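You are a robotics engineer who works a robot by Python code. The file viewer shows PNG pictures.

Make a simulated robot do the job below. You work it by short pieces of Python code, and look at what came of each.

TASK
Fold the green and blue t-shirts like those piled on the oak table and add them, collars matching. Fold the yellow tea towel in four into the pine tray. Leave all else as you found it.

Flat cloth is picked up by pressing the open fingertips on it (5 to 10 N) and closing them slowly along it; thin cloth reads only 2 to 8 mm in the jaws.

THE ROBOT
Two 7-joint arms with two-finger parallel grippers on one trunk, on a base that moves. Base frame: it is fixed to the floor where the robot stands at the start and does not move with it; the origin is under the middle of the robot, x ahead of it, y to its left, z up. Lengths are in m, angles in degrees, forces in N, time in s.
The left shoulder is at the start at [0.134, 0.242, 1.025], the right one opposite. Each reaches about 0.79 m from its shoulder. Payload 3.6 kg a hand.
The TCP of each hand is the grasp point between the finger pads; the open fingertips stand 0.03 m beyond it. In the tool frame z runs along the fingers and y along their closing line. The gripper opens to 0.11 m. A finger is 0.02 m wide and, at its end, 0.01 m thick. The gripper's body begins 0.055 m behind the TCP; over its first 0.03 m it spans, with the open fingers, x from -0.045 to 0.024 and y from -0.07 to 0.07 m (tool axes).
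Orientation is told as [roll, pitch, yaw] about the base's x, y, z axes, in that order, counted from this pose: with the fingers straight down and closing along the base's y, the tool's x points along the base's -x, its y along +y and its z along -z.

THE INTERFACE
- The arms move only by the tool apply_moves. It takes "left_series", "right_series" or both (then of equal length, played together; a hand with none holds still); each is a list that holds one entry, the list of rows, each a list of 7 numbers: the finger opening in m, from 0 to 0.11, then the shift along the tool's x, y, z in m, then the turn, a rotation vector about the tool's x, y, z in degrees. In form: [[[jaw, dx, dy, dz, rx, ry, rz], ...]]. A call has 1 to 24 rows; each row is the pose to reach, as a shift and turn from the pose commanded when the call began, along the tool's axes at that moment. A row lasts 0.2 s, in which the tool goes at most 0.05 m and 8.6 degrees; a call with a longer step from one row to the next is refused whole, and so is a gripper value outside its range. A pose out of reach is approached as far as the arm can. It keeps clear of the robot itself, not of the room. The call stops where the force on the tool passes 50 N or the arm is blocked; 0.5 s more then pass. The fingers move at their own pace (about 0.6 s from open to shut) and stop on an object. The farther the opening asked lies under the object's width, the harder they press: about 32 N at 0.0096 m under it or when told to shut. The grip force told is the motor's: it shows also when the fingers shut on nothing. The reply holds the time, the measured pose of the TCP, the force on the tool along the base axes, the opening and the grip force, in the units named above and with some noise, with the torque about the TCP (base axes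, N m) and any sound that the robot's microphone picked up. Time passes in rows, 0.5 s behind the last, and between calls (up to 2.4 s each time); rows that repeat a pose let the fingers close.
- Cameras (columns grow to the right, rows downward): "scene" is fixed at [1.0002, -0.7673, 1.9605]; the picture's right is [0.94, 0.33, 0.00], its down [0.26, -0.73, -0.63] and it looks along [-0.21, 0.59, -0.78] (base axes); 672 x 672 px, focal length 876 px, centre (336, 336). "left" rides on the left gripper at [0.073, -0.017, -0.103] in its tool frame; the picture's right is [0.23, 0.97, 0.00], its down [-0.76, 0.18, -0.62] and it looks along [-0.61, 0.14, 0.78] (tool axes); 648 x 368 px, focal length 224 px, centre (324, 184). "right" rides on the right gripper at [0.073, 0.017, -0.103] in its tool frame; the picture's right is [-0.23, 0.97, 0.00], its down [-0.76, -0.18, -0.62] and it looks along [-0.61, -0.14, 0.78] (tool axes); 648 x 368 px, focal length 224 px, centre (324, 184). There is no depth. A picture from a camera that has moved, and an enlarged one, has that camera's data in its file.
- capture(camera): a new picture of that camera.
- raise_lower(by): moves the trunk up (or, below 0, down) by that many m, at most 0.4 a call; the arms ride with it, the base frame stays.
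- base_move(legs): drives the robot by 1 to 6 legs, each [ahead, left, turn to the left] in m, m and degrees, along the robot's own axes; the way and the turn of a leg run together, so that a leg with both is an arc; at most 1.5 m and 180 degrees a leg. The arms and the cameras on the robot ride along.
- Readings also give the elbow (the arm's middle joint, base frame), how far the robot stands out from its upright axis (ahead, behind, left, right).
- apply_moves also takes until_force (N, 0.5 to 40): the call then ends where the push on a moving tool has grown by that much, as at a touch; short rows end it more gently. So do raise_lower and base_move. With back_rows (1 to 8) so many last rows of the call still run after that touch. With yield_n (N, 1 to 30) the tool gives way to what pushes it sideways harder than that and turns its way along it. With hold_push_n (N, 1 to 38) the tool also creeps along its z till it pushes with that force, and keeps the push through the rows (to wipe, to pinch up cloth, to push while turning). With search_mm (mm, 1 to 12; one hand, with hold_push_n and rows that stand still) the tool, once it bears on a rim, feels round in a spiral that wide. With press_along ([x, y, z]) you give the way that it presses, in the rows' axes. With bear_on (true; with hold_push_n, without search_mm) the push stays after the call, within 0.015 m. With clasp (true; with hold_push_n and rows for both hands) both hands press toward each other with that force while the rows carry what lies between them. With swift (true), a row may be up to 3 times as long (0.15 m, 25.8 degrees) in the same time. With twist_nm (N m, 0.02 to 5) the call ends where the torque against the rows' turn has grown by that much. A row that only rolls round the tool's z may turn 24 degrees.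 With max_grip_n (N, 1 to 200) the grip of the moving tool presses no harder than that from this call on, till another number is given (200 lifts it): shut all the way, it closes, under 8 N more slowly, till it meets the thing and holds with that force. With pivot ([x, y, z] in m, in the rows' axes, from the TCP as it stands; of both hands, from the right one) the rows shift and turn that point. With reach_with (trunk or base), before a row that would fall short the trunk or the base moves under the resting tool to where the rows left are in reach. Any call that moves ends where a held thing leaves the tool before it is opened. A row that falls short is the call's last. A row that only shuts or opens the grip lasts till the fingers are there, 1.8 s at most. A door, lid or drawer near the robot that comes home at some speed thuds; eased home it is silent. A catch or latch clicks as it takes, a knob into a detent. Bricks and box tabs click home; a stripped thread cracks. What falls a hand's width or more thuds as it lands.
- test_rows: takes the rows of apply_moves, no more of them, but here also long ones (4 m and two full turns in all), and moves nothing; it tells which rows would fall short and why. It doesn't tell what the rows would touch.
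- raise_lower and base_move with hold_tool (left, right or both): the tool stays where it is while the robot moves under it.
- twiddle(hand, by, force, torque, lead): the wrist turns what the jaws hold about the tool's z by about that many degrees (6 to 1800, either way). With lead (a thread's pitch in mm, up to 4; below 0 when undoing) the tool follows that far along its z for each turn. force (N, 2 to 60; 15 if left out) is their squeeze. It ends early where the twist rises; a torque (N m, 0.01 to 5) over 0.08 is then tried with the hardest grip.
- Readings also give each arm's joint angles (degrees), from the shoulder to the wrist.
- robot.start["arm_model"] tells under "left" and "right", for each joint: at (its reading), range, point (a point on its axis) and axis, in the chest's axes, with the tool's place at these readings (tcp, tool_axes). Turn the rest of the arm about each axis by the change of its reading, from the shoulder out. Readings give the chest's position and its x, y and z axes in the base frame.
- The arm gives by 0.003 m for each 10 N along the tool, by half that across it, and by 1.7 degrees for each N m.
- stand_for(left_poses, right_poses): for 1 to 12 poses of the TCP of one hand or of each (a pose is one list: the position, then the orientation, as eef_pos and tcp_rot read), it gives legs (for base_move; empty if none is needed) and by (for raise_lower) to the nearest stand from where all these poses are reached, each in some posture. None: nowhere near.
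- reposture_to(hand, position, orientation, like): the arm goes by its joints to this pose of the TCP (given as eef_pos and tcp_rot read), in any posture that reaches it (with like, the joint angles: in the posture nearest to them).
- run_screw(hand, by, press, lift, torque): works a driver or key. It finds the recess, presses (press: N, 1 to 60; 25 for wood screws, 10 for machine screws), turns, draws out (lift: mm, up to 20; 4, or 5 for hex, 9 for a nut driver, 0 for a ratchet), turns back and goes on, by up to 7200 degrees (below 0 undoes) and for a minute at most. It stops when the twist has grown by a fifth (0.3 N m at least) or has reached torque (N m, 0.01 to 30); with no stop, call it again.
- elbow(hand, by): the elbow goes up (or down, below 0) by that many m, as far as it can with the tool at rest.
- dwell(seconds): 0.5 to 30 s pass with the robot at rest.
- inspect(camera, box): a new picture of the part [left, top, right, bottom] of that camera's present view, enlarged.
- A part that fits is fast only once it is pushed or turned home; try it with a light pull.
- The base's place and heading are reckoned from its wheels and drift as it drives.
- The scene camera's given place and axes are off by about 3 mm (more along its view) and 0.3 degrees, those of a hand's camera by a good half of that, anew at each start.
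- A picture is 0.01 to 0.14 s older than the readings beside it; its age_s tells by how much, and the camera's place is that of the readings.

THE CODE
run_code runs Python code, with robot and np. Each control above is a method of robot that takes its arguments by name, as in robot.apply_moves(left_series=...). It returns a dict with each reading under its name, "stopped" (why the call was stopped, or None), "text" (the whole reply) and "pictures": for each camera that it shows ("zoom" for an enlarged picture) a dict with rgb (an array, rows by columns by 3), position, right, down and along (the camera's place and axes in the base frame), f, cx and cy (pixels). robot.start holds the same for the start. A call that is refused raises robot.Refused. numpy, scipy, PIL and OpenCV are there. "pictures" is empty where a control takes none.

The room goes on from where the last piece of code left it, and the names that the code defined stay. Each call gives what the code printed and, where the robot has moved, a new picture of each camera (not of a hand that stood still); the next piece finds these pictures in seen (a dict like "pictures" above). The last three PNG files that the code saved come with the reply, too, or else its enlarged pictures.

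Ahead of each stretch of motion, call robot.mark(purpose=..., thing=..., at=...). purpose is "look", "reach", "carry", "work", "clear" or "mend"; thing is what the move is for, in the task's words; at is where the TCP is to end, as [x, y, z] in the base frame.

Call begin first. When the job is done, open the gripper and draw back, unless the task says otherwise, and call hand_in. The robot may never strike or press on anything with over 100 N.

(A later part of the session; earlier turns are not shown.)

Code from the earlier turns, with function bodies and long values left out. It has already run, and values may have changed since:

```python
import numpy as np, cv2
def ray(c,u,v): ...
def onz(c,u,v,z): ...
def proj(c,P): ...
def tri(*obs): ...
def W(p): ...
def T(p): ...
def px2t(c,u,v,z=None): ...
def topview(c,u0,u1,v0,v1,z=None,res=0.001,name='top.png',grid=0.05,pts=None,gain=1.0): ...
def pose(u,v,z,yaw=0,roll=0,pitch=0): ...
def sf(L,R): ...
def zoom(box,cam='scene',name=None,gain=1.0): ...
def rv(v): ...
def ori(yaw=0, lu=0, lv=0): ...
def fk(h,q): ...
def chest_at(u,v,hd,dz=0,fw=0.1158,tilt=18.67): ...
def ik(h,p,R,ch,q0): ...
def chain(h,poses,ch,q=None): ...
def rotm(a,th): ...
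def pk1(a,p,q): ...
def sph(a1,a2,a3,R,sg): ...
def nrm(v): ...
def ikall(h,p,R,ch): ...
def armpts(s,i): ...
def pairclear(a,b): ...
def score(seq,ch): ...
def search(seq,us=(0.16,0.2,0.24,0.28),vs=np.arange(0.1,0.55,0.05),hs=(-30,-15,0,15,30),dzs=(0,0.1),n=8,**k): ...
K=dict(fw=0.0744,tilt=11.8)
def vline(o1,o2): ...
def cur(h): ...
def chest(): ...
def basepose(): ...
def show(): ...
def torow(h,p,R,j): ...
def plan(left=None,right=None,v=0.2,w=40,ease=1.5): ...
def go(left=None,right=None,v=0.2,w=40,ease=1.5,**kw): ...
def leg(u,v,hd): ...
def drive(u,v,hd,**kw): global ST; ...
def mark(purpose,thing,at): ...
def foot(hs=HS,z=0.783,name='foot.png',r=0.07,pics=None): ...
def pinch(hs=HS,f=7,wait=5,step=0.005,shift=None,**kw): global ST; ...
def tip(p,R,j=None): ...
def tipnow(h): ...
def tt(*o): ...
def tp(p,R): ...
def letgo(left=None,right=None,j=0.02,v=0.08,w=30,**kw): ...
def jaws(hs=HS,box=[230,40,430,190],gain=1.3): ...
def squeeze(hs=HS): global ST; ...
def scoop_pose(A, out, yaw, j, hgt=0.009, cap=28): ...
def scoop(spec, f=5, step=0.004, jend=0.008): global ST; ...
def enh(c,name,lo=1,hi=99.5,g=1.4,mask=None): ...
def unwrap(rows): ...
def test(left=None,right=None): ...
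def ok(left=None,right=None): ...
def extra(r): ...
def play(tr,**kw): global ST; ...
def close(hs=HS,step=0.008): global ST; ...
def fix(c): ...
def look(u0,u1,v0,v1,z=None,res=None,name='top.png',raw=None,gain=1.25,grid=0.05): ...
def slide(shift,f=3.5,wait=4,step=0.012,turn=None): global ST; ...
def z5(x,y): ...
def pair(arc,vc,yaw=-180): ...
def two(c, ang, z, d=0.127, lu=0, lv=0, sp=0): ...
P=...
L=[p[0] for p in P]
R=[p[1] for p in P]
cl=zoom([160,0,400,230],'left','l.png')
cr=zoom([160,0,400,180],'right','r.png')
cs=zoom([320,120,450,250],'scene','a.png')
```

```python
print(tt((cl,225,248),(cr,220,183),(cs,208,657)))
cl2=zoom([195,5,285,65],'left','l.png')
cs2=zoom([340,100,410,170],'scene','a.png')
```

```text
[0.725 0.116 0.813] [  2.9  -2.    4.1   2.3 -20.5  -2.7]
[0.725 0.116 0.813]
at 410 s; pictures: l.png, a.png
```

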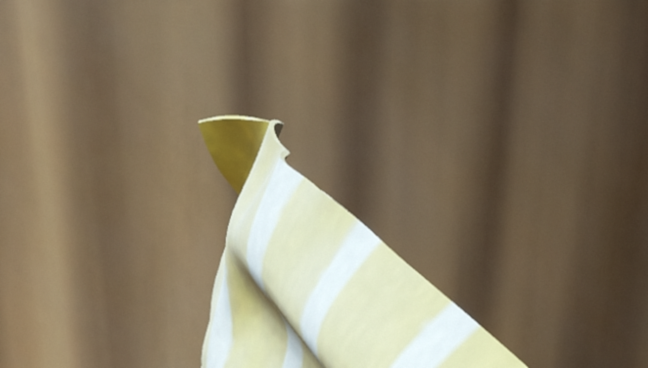

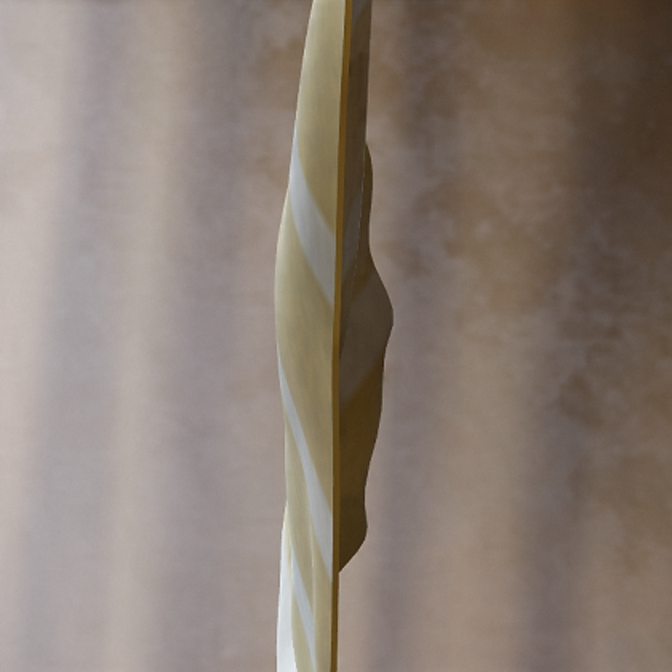

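```python
def inl(uc,v,z,d=0.085,lu=0,lv=0,sp=6,yl=-180,yr=-180):
    return tp([uc+d,v,z],ori(yl,lu+sp,lv)),tp([uc-d,v,z],ori(yr,lu-sp,lv))
import time
for lu in (-10,-20):
    t0=time.time()
    seq=[inl(0.945,-0.48,0.95,lu=lu,lv=20),inl(0.945,-0.36,0.80,lu=lu,lv=25)]
    print('toward +v, lu',lu);search(seq,us=(0.25,0.29,0.33),vs=(-0.14,-0.2,-0.26,-0.32),hs=(-45,-35,-25,-15,0),dzs=(0.1,),n=10,**K)
    seq=[inl(0.945,-0.34,0.95,lu=lu,lv=0),inl(0.945,-0.48,0.80,lu=lu,lv=-10)]
    print('toward -v, lu',lu);search(seq,us=(0.25,0.29,0.33),vs=(-0.14,-0.2,-0.26,-0.32),hs=(-45,-35,-25,-15,0),dzs=(0.1,),n=10,**K)
    print(time.time()-t0)
```

```text
toward +v, lu -10
0
[]
toward -v, lu -10
0
[]
0.22527670860290527
toward +v, lu -20
3
[[  7.03    0.33   -0.14  -35.      0.1     7.03    0.046]
 [  5.656   0.33   -0.32  -15.      0.1     5.656   0.043]
 [  2.95    0.33   -0.26  -25.      0.1     2.95    0.049]]
toward -v, lu -20
0
[]
0.3127627372741699
at 410 s; pictures: none, as the robot has not moved
```

```python
c=look(0.75,1.15,-0.6,-0.2,0.79,raw='a.png')
for lu in (-25,-32):
  for lv in (10,25):
    seq=[inl(0.94,-0.48,0.95,lu=lu,lv=lv),inl(0.94,-0.36,0.80,lu=lu,lv=25)]
    print('toward +v, lu',lu,lv);search(seq,us=(0.25,0.29,0.33),vs=(-0.14,-0.2,-0.26,-0.32),hs=(-55,-45,-35,-25,-15,0),dzs=(0.1,),n=6,**K)
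  seq=[inl(0.94,-0.34,0.95,lu=lu,lv=0),inl(0.94,-0.48,0.80,lu=lu,lv=0)]
  print('toward -v, lu',lu);search(seq,us=(0.25,0.29,0.33),vs=(-0.14,-0.2,-0.26,-0.32),hs=(-55,-45,-35,-25,-15,0),dzs=(0.1,),n=6,**K)
```

```text
toward +v, lu -25 10
3
[[  7.768   0.33   -0.32  -15.      0.1     7.768   0.037]
 [  5.744   0.33   -0.26  -25.      0.1     5.744   0.04 ]
 [  2.132   0.33   -0.2   -35.      0.1     2.132   0.044]]
toward +v, lu -25 25
9
[[ 16.486   0.33   -0.26  -15.      0.1    17.789   0.041]
 [ 14.976   0.33   -0.2   -25.      0.1    14.976   0.047]
 [  9.96    0.33   -0.14  -35.      0.1     9.96    0.049]
 [  7.768   0.33   -0.32  -15.      0.1     7.768   0.046]
 [  5.744   0.33   -0.26  -25.      0.1     5.744   0.049]
 [  3.522   0.29   -0.32  -15.      0.1     3.522   0.035]]
toward -v, lu -25
4
[[  8.081   0.33   -0.32  -25.      0.1     8.081   0.04 ]
 [  5.198   0.33   -0.26  -35.      0.1     5.198   0.046]
 [  4.284   0.29   -0.32  -25.      0.1     4.284   0.032]
 [  0.735   0.33   -0.2   -45.      0.1     0.735   0.049]]
toward +v, lu -32 10
9
[[ 13.093   0.33   -0.14  -35.      0.1    13.591   0.033]
 [ 11.955   0.33   -0.2   -25.      0.1    17.641   0.03 ]
 [ 10.433   0.33   -0.26  -15.      0.1    11.115   0.026]
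 [  9.653   0.33   -0.32  -15.      0.1     9.653   0.034]
 [  8.271   0.33   -0.26  -25.      0.1     8.271   0.039]
 [  6.126   0.29   -0.32  -15.      0.1     6.126   0.022]]
toward +v, lu -32 25
15
[[ 15.954   0.33   -0.2   -25.      0.1    17.641   0.04 ]
 [ 15.954   0.33   -0.26  -15.      0.1    19.819   0.04 ]
 [ 13.855   0.33   -0.14  -25.      0.1    14.627   0.035]
 [ 13.591   0.33   -0.14  -35.      0.1    13.591   0.04 ]
 [ 12.639   0.29   -0.2   -25.      0.1    12.639   0.034]
 [ 10.846   0.29   -0.26  -15.      0.1    16.158   0.027]]
toward -v, lu -32
9
[[ 14.477   0.33   -0.2   -35.      0.1    17.01    0.036]
 [ 12.13    0.33   -0.14  -45.      0.1    12.13    0.036]
 [ 12.061   0.33   -0.26  -25.      0.1    12.72    0.03 ]
 [  9.518   0.33   -0.32  -25.      0.1     9.518   0.033]
 [  7.739   0.33   -0.32  -15.      0.1     7.739   0.026]
 [  7.55    0.33   -0.26  -35.      0.1     7.55    0.039]]
at 410 s; pictures: a.png, top.png
```

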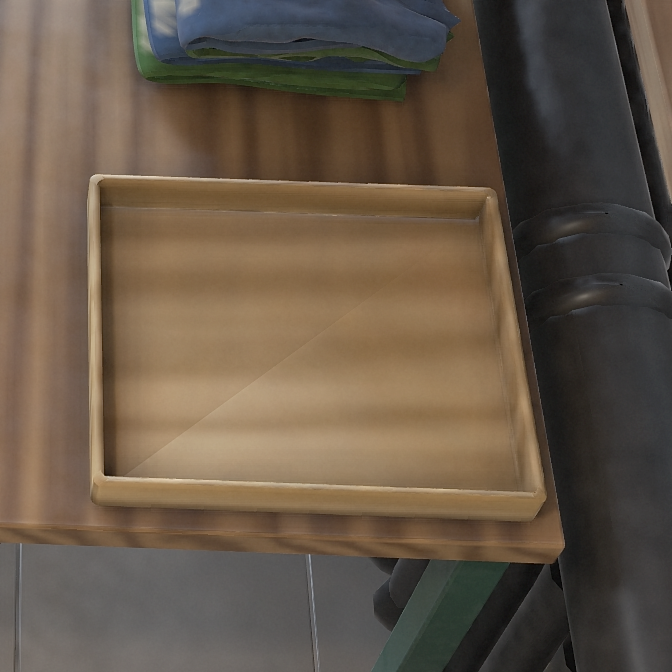

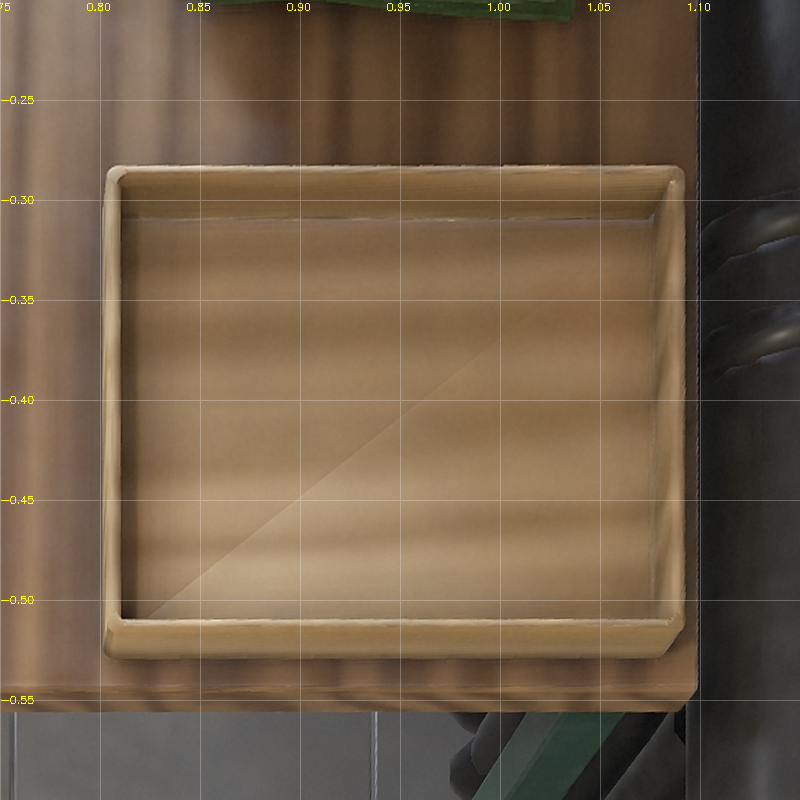

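```python
P=[two((u,0.26),90,z,lu=l) for u,z,l in [(0.765,1.19,-28),(0.82,1.155,-28),(0.89,1.10,-28),(0.96,1.04,-30),(1.01,0.995,-33)]]
L=[p[0] for p in P];R=[p[1] for p in P]
if ok(L,R):
    mark('work','yellow tea towel',L[-1][0])
    go(L,R,v=0.12,w=30);show()
    c=look(0.62,1.10,0.02,0.50,0.783,raw='a.png')
```

```text
TEST every row is in reach
left [0.993 0.388 1.02 ] yaw -90 lean -33 -0 jaw 0.0014 gf 25.9 F [-0.2 -0.   0.1] q [111.  54. -92.  97.  95. -93.  -2.] el [0.711 0.615 1.155]
right [0.994 0.132 1.021] yaw -90 lean -33 0 jaw 0.0017 gf 11.2 F [-0.  -0.1  0.1] q [ 114.  -13. -106.   39. -109.   72.  -70.] el [ 0.637 -0.01   1.18 ]
t 413.7 base [  0.301   0.227 -14.7  ] chest [0.374 0.211 1.127] hd -14.9 stopped: None
at 414 s; pictures: scene, right, left, a.png, top.png
```

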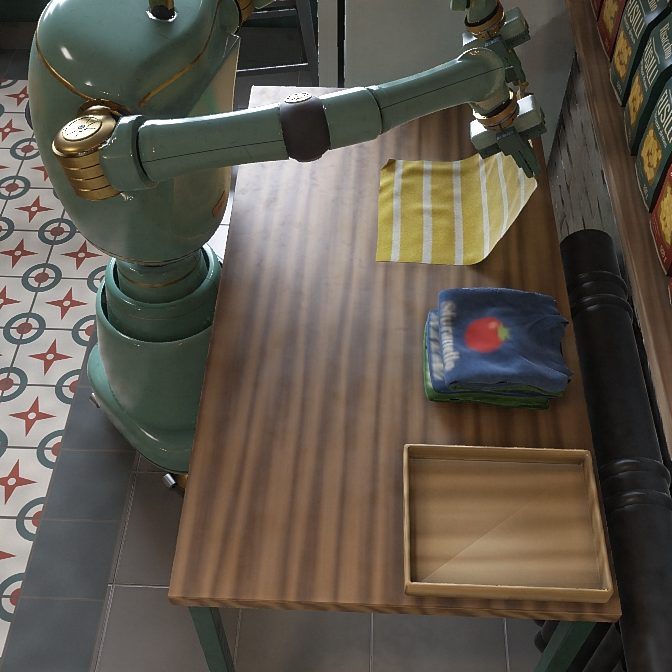

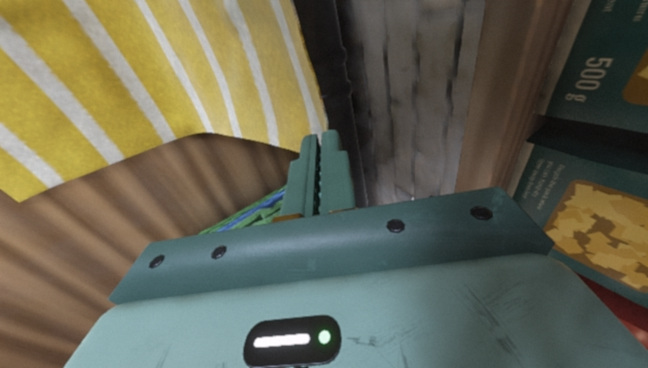

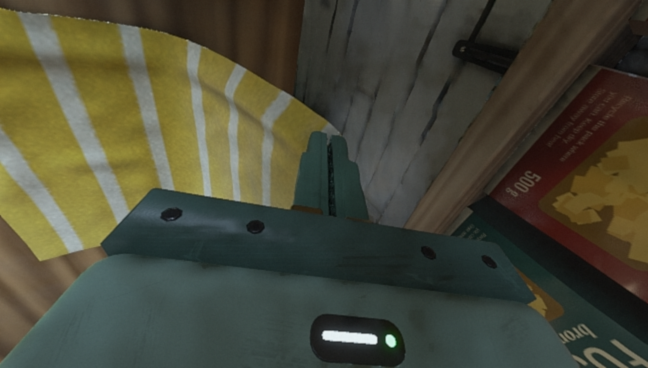

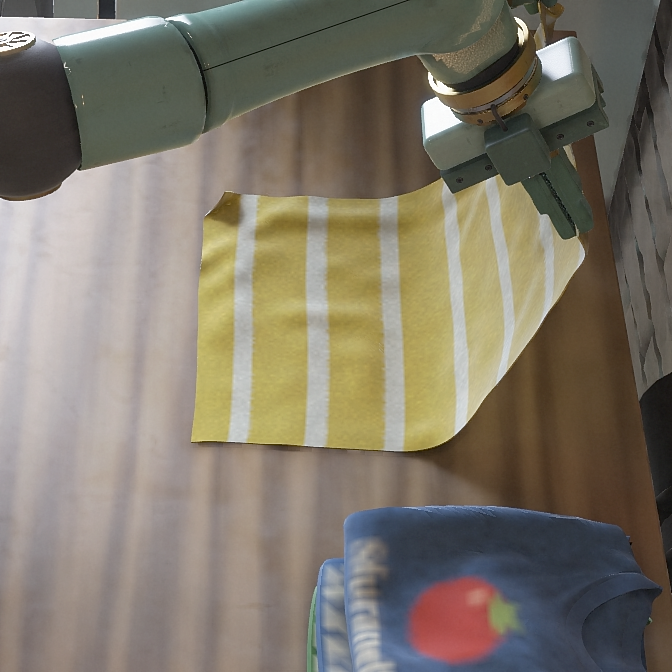

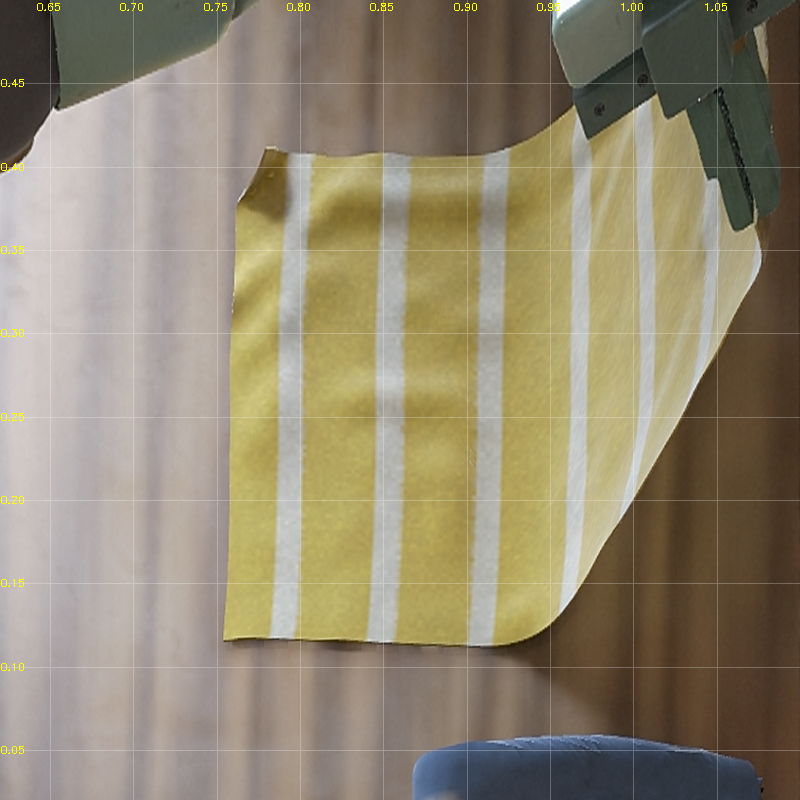

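```python
zoom([270,95,390,175],'left','l.png',gain=1.8)
zoom([260,95,380,215],'right','r.png')
zoom([495,140,565,210],'scene','a.png')
```

```text
at 414 s; pictures: l.png, r.png, a.png
```

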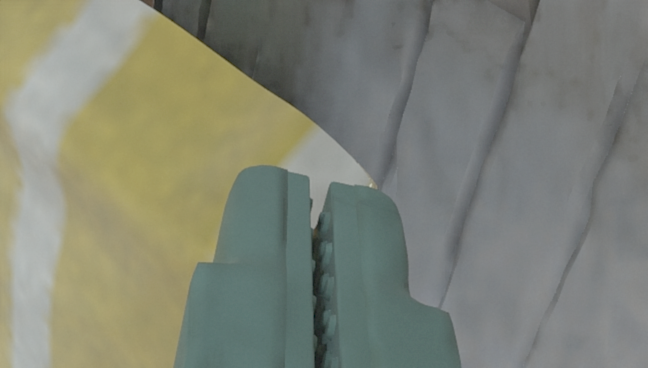

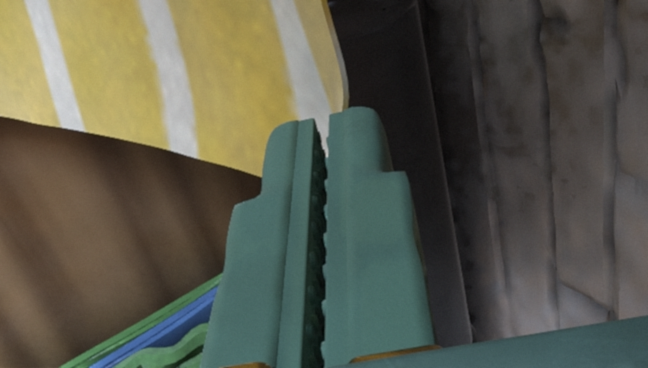

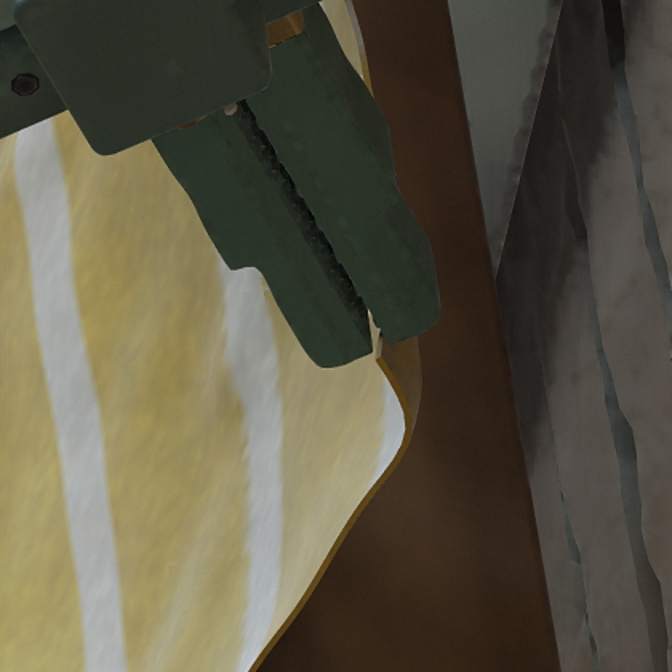

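```python
P=[two((u,0.261),a,z,lu=l,d=0.128) for u,z,l,a in [(0.975,0.985,-35,90),(0.91,0.96,-37,90),(0.85,0.905,-40,89.5),(0.812,0.848,-42,89),(0.788,0.815,-42,89),(0.765,0.80,-42,89)]]
L=[p[0] for p in P];R=[p[1] for p in P]
if ok(L,R):
    mark('work','yellow tea towel',L[-1][0])
    go(L,R,v=0.12,w=30);show()
    c=look(0.62,1.10,0.02,0.50,0.786,raw='a.png')
```

```text
TEST left hand would fall short: row 6 (row 6: joint 4 at its end (1 is at the shoulder); short by 0.019 m and 0.0 degrees; the last pose is in reach with the trunk moved by 0.05 m; with reach_with the robot looks for a place from which the rows are in reach)
at 414 s; pictures: scene
```

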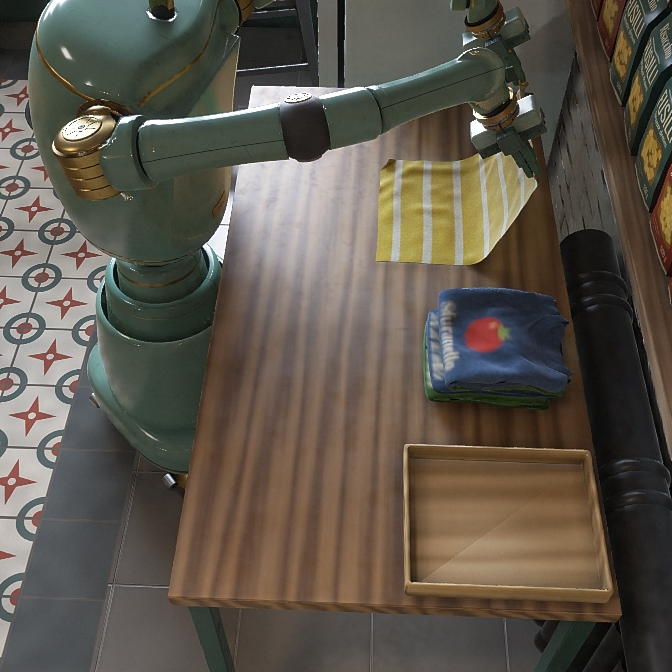

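```python
arc=[(0.975,0.985,-35,90),(0.91,0.96,-37,90),(0.85,0.905,-40,89.5),(0.812,0.848,-42,89),(0.788,0.815,-42,89),(0.765,0.798,-42,89)]
for ll,lvv in [(-32,-10),(-28,-10),(-28,0),(-25,0)]:
    L=[two((u,0.261),a,z,lu=ll,lv=lvv*min(1,(i+1)/4),d=0.128)[0] for i,(u,z,l,a) in enumerate(arc)]
    R=[two((u,0.261),a,z,lu=max(l,-36),d=0.128)[1] for u,z,l,a in arc]
    print(ll,lvv,ok(L+[tip([0.745,0.389,0.798],ori(-90,ll+5,lvv))],R+[tip([0.74,0.133,0.798],ori(-90,-32,0))]))
```

```text
TEST every row is in reach
-32 -10 True
TEST every row is in reach
-28 -10 True
TEST every row is in reach
-28 0 True
TEST every row is in reach
-25 0 True
at 414 s; pictures: scene
```

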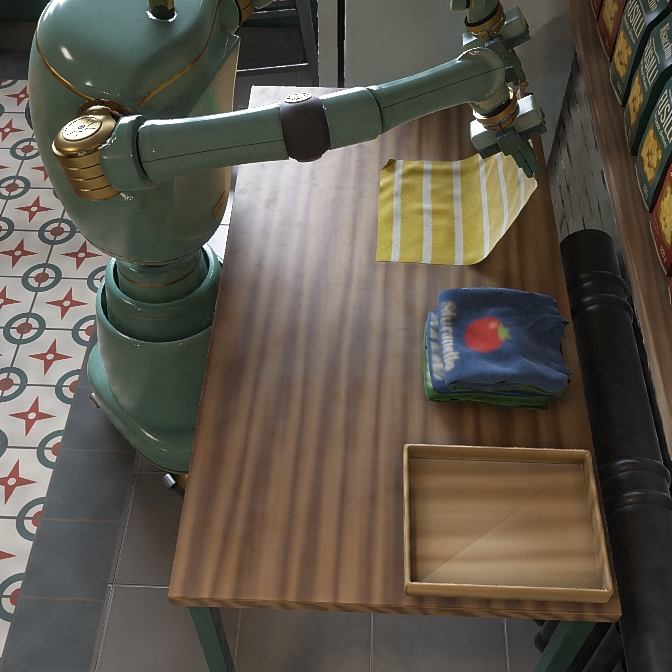

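```python
L=[two((u,0.261),a,z,lu=-28,d=0.128)[0] for u,z,l,a in arc]
R=[two((u,0.261),a,z,lu=max(l,-36),d=0.128)[1] for u,z,l,a in arc]
mark('work','yellow tea towel',L[-1][0])
go(L,R,v=0.12,w=30);show()
c=look(0.62,1.10,0.02,0.50,0.786,raw='a.png')
foot(z=0.784)
```

```text
left [0.753 0.387 0.824] yaw -91 lean -28 0 jaw 0.0014 gf 26.1 F [0.1 0.3 0.1] q [  88.   66. -109.  142.   61.  -96.   40.] el [0.665 0.665 1.077]
right [0.745 0.134 0.822] yaw -91 lean -36 -0 jaw 0.0017 gf 11.1 F [-0.1 -0.3  0.1] q [ 108.    4. -125.  114. -161.   79.    5.] el [ 0.633 -0.105  1.141]
t 417.7 base [  0.301   0.227 -14.7  ] chest [0.374 0.211 1.127] hd -14.9 stopped: None
at 418 s; pictures: scene, right, left, a.png, top.png, foot.png
```

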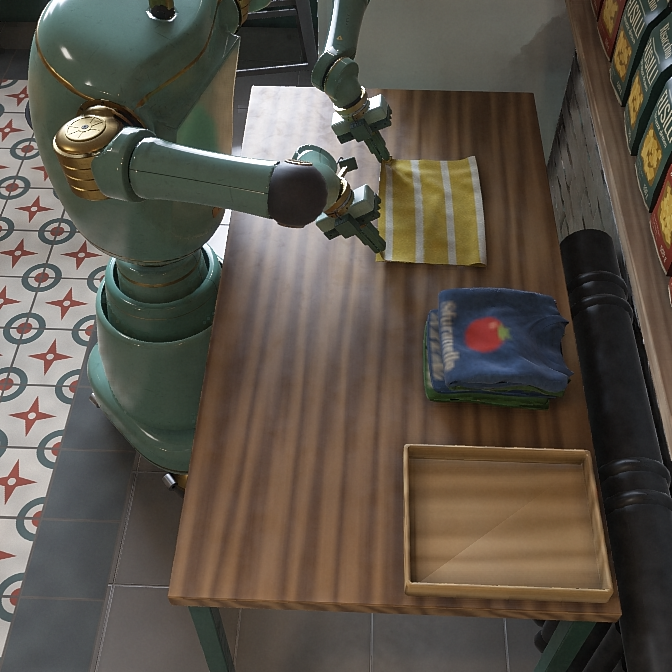

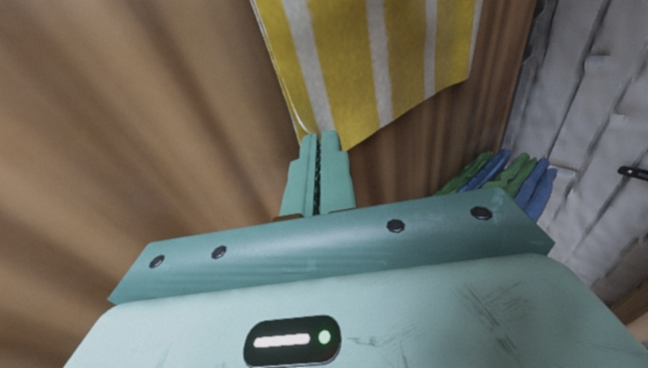

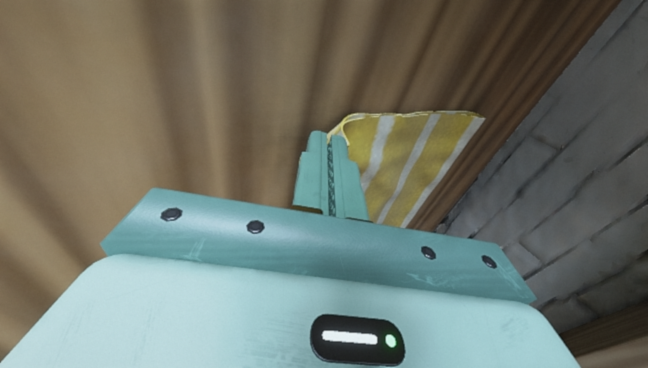

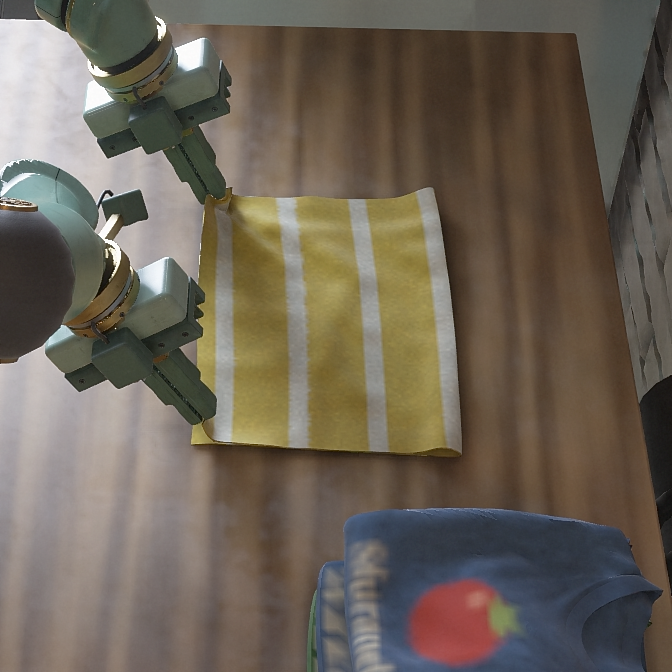

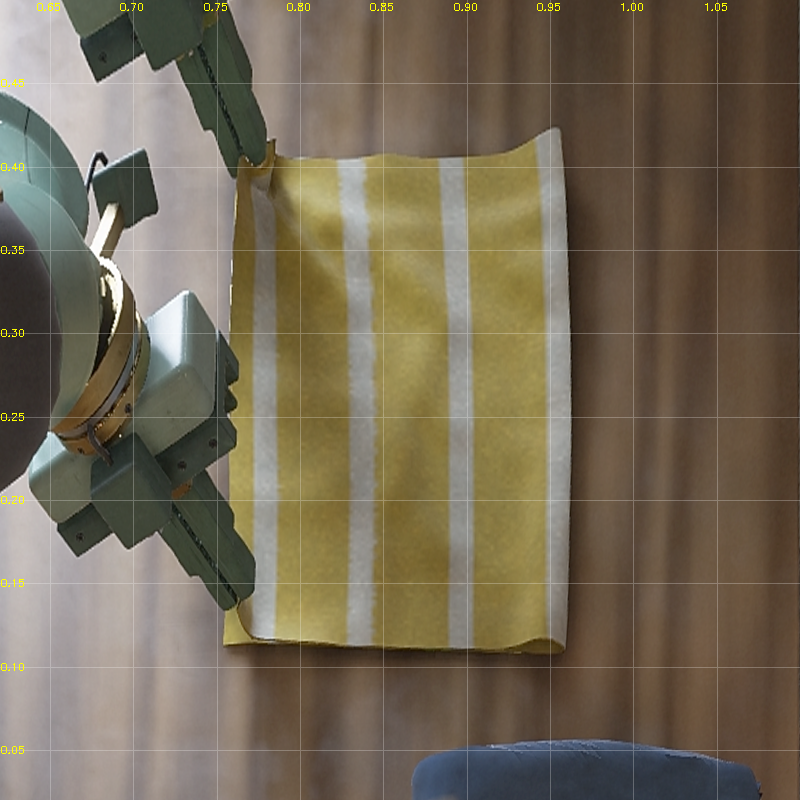

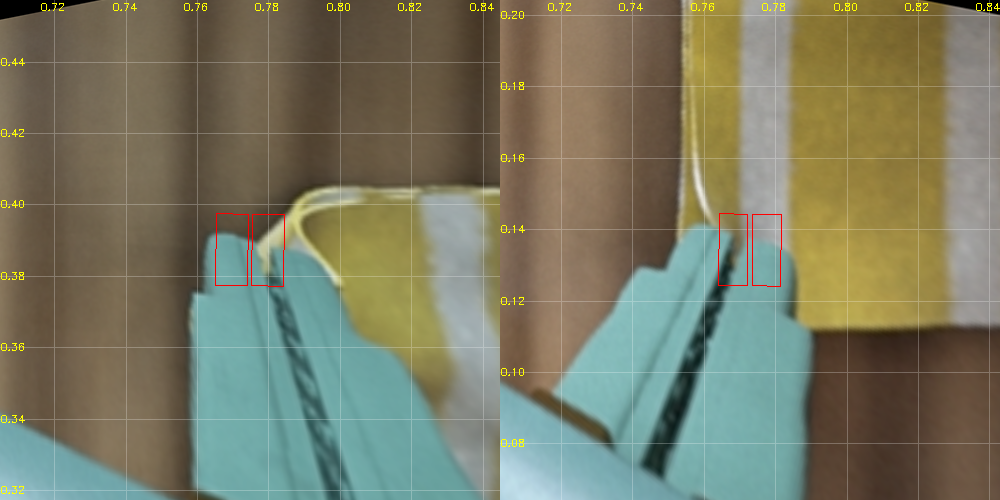

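```python
zoom([290,95,400,165],'left','l.png',gain=1.2)
zoom([360,135,415,190],'scene','a.png')
```

```text
at 418 s; pictures: l.png, a.png
```

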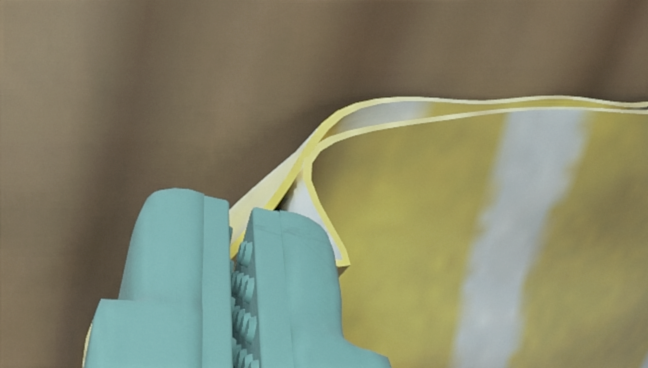

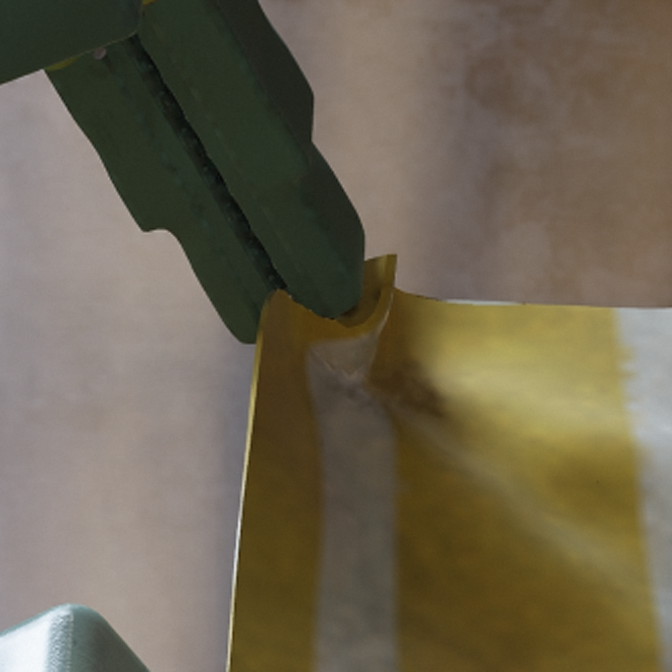

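```python
L1=[tip([0.762,0.400,0.792],ori(-91,-20,0)),tip([0.750,0.418,0.791],ori(-91,-14,0)),tip([0.745,0.425,0.815],ori(-93,-14,0))]
R1=[tip([0.753,0.128,0.793],ori(-91,-28,0)),tip([0.738,0.119,0.792],ori(-91,-22,0)),tip([0.730,0.115,0.815],ori(-93,-22,0))]
L2=[tip([0.80,0.40,0.86],ori(-115,-12,0),0.03),tip([0.91,0.31,0.86],ori(-160,-10,0),0.042),tip([0.945,0.258,0.82],ori(-180,-10,0),0.042)]
R2=[tip([0.735,0.13,0.86],ori(-115,-22,0),0.03),tip([0.765,0.21,0.86],ori(-160,-24,0),0.042),tip([0.785,0.258,0.82],ori(-180,-24,0),0.042)]
good=ok(L1+L2+[tip([0.945,0.258,0.785],ori(-180,-10,0),0.042)],R1+R2+[tip([0.785,0.258,0.785],ori(-180,-24,0),0.042)])
```

```text
TEST every row is in reach
at 418 s; pictures: scene
```

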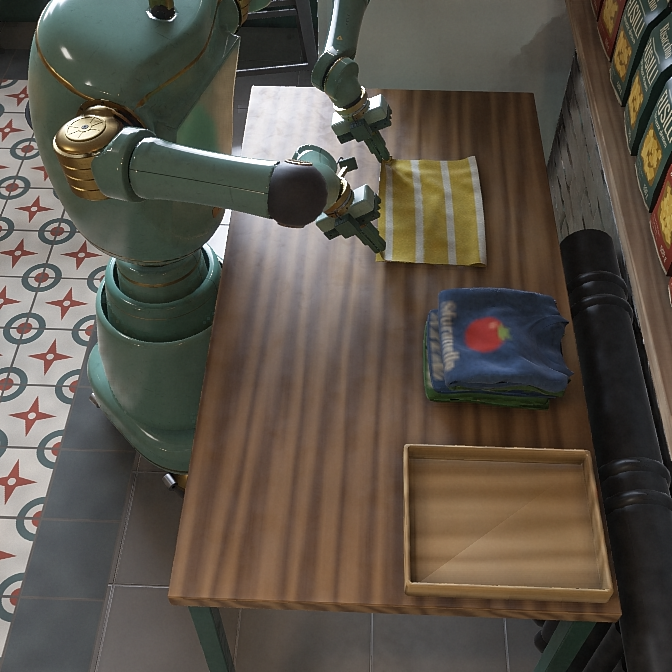

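```python
mark('clear','yellow tea towel',L1[-1][0])
letgo(L1,R1,j=0.014,v=0.06,w=25);show()
c=look(0.62,1.10,0.02,0.50,0.786,raw='a.png')
```

```text
left [0.738 0.425 0.845] yaw -93 lean -14 -0 jaw 0.0144 gf 0.1 F [-0.   0.2 -0.2] q [  94.   76. -106.  141.   83.  -91.   20.] el [0.629 0.698 1.102]
right [0.719 0.114 0.843] yaw -93 lean -22 0 jaw 0.0137 gf 0.0 F [0.  0.  0.2] q [ 112.   10. -120.  117. -140.   75.   -5.] el [ 0.622 -0.134  1.164]
t 424.6 base [  0.301   0.227 -14.7  ] chest [0.373 0.211 1.127] hd -14.9 stopped: None
at 425 s; pictures: scene, right, left, a.png, top.png
```

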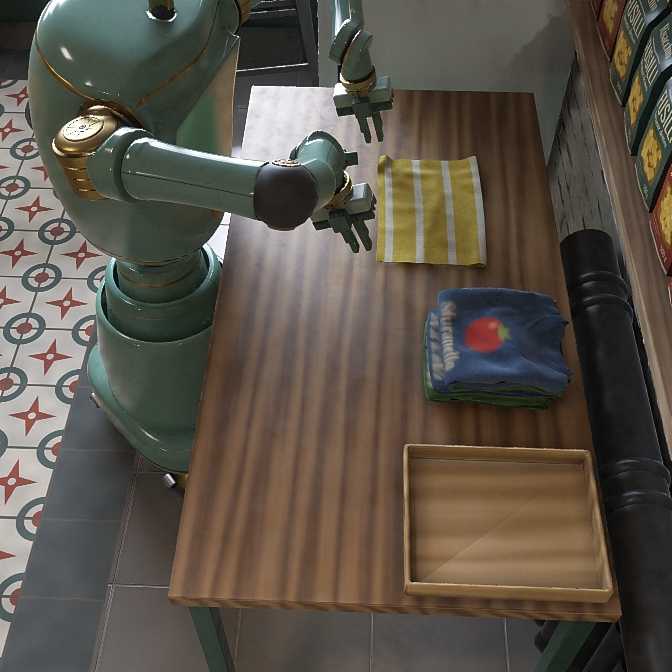

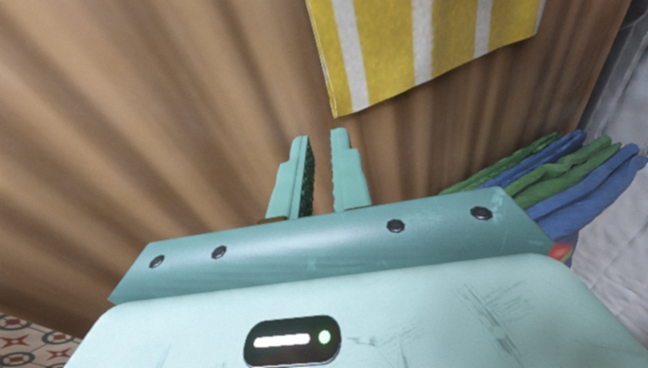

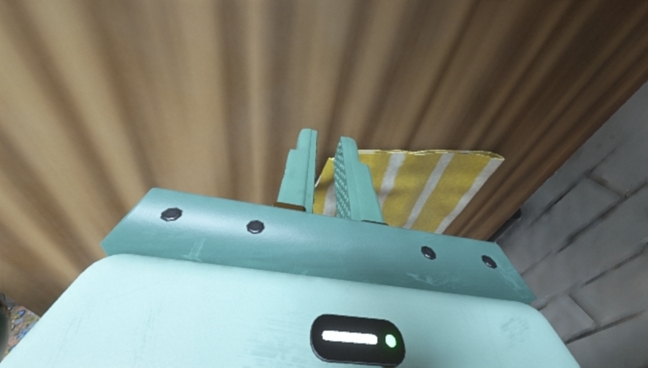

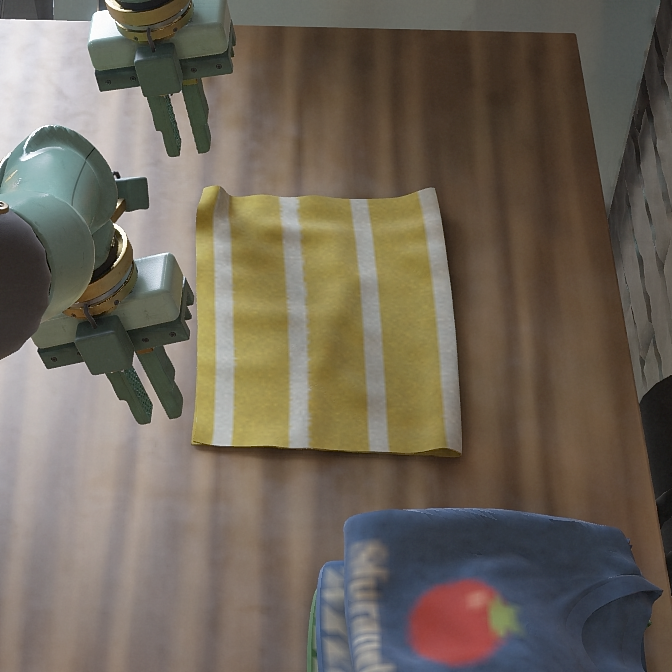

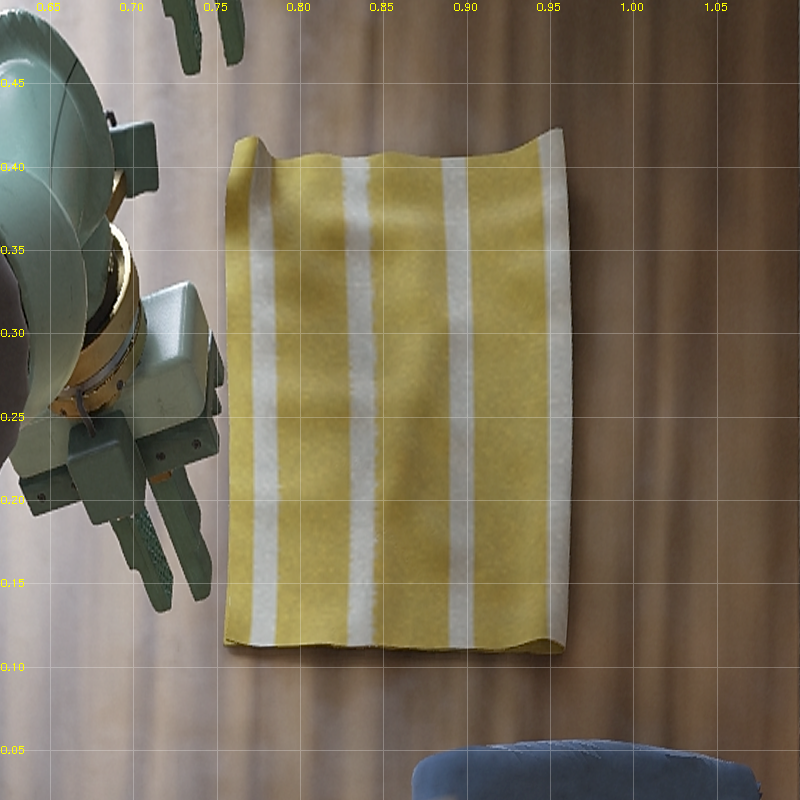

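```python
L2[-1]=tip([0.942,0.255,0.805],ori(-181,-10,0),0.042);R2[-1]=tip([0.785,0.258,0.805],ori(-181,-24,0),0.042)
if ok(L2,R2):
    mark('reach','yellow tea towel',L2[-1][0])
    go(L2,R2,v=0.18,w=40);show()
    c=look(0.62,1.10,0.02,0.50,0.786,raw='a.png')
    foot(z=0.785,r=0.17)
```

```text
TEST every row is in reach
left [0.938 0.255 0.833] yaw 179 lean -10 -0 jaw 0.0425 gf 0.0 F [-0.1  0.1 -0.1] q [ 92.  31. -94.  80. 101. -90. -88.] el [0.758 0.498 1.075]
right [0.773 0.258 0.833] yaw 179 lean -24 -0 jaw 0.0415 gf 0.0 F [-0.3 -0.2  0.1] q [  94.  -12. -105.   86. -148.   89.   65.] el [ 0.638 -0.017  1.078]
t 427.7 base [  0.301   0.227 -14.7  ] chest [0.373 0.211 1.128] hd -14.9 stopped: None
at 428 s; pictures: scene, right, left, a.png, top.png, foot.png
```

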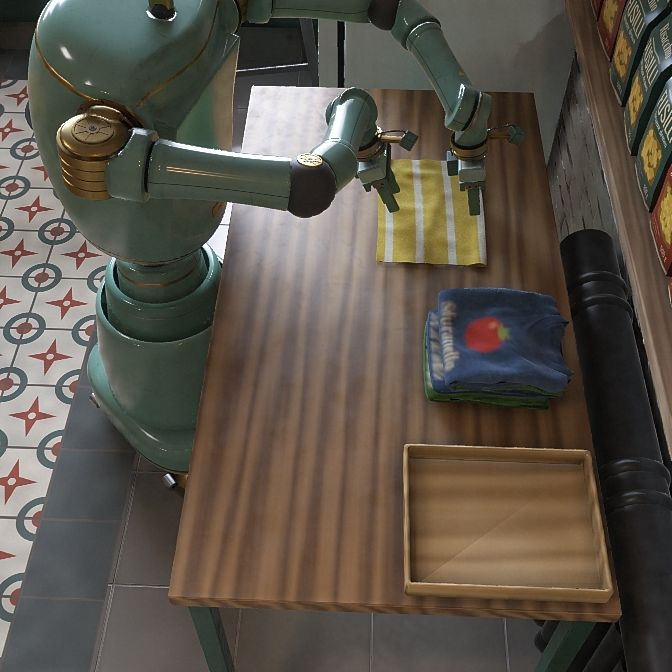

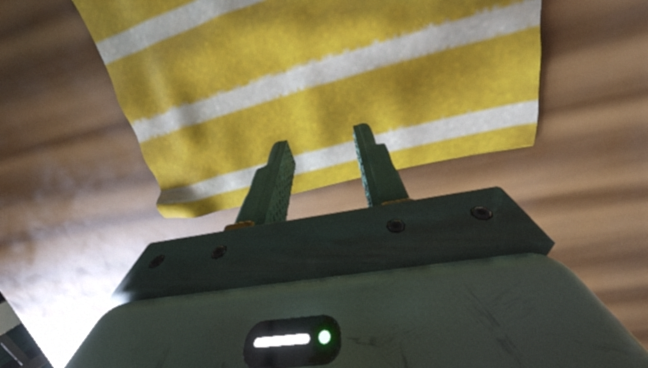

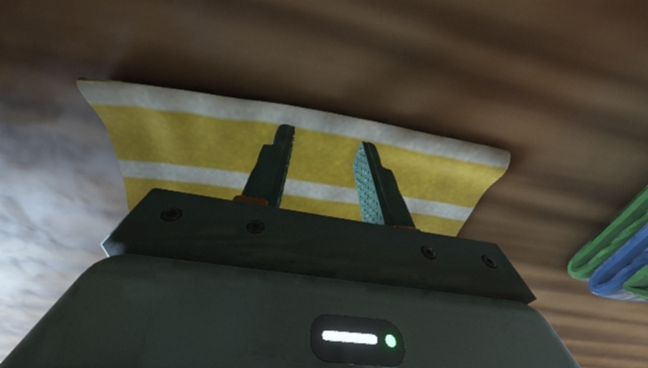

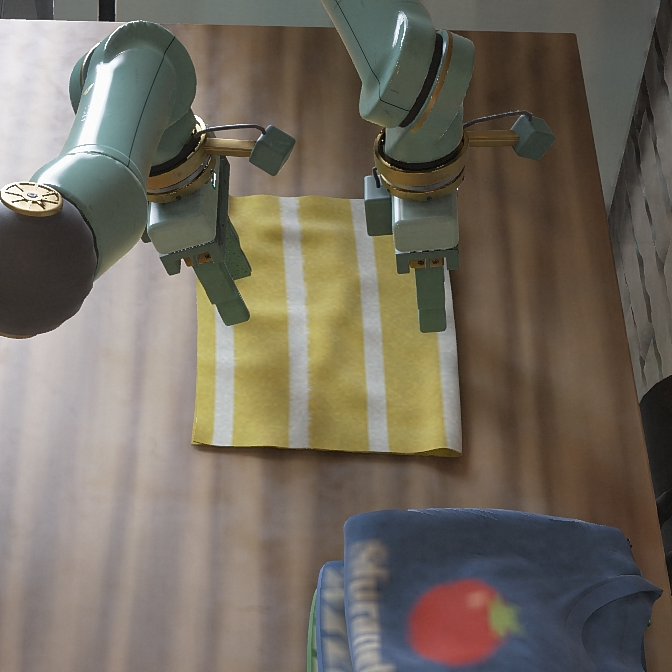

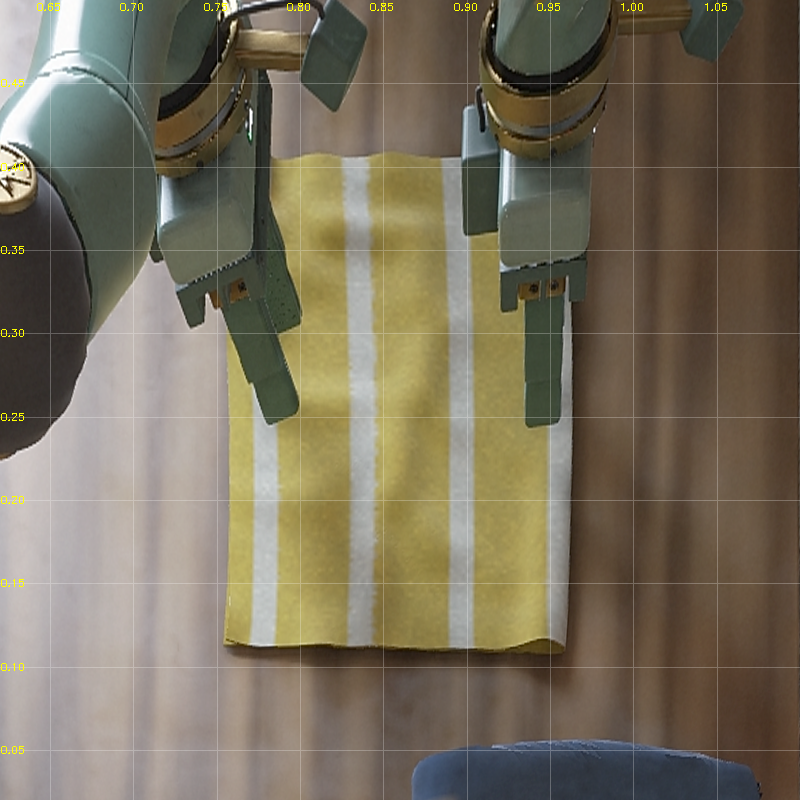

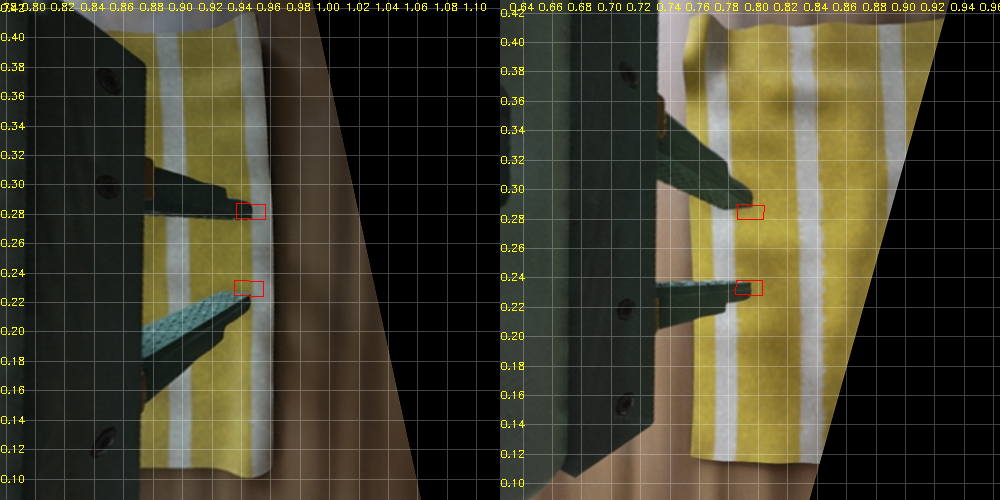

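```python
L=[tip([0.938,0.255,0.788],ori(-181,-10,0))];R=[tip([0.781,0.262,0.790],ori(-181,-22,0))]
mark('reach','yellow tea towel',L[-1][0])
go(L,R,v=0.06)
pinch(f=7,wait=5,step=0.004)
print(tipnow('left'),tipnow('right'))
zoom([350,140,510,300],'scene','a.png')
zoom([230,70,430,210],'left','l.png',gain=1.6)
zoom([220,70,420,210],'right','r.png',gain=1.3)
```

```text
left [0.933 0.254 0.815] yaw 179 lean -10 -0 jaw 0.0065 gf 4.0 F [-1.5  1.2  6.9] q [ 90.  31. -94.  80.  98. -88. -87.] el [0.755 0.498 1.065]
right [0.772 0.263 0.816] yaw 179 lean -22 0 jaw 0.0031 gf 29.2 F [-0.3 -1.2  7.5] q [  92.  -13. -106.   83. -147.   88.   64.] el [ 0.637 -0.009  1.067]
t 452.2 base [  0.301   0.227 -14.7  ] chest [0.372 0.211 1.128] hd -14.9 stopped: None
[0.938 0.254 0.786] [0.783 0.263 0.788]
at 452 s; pictures: scene, right, left, a.png, l.png, r.png
```

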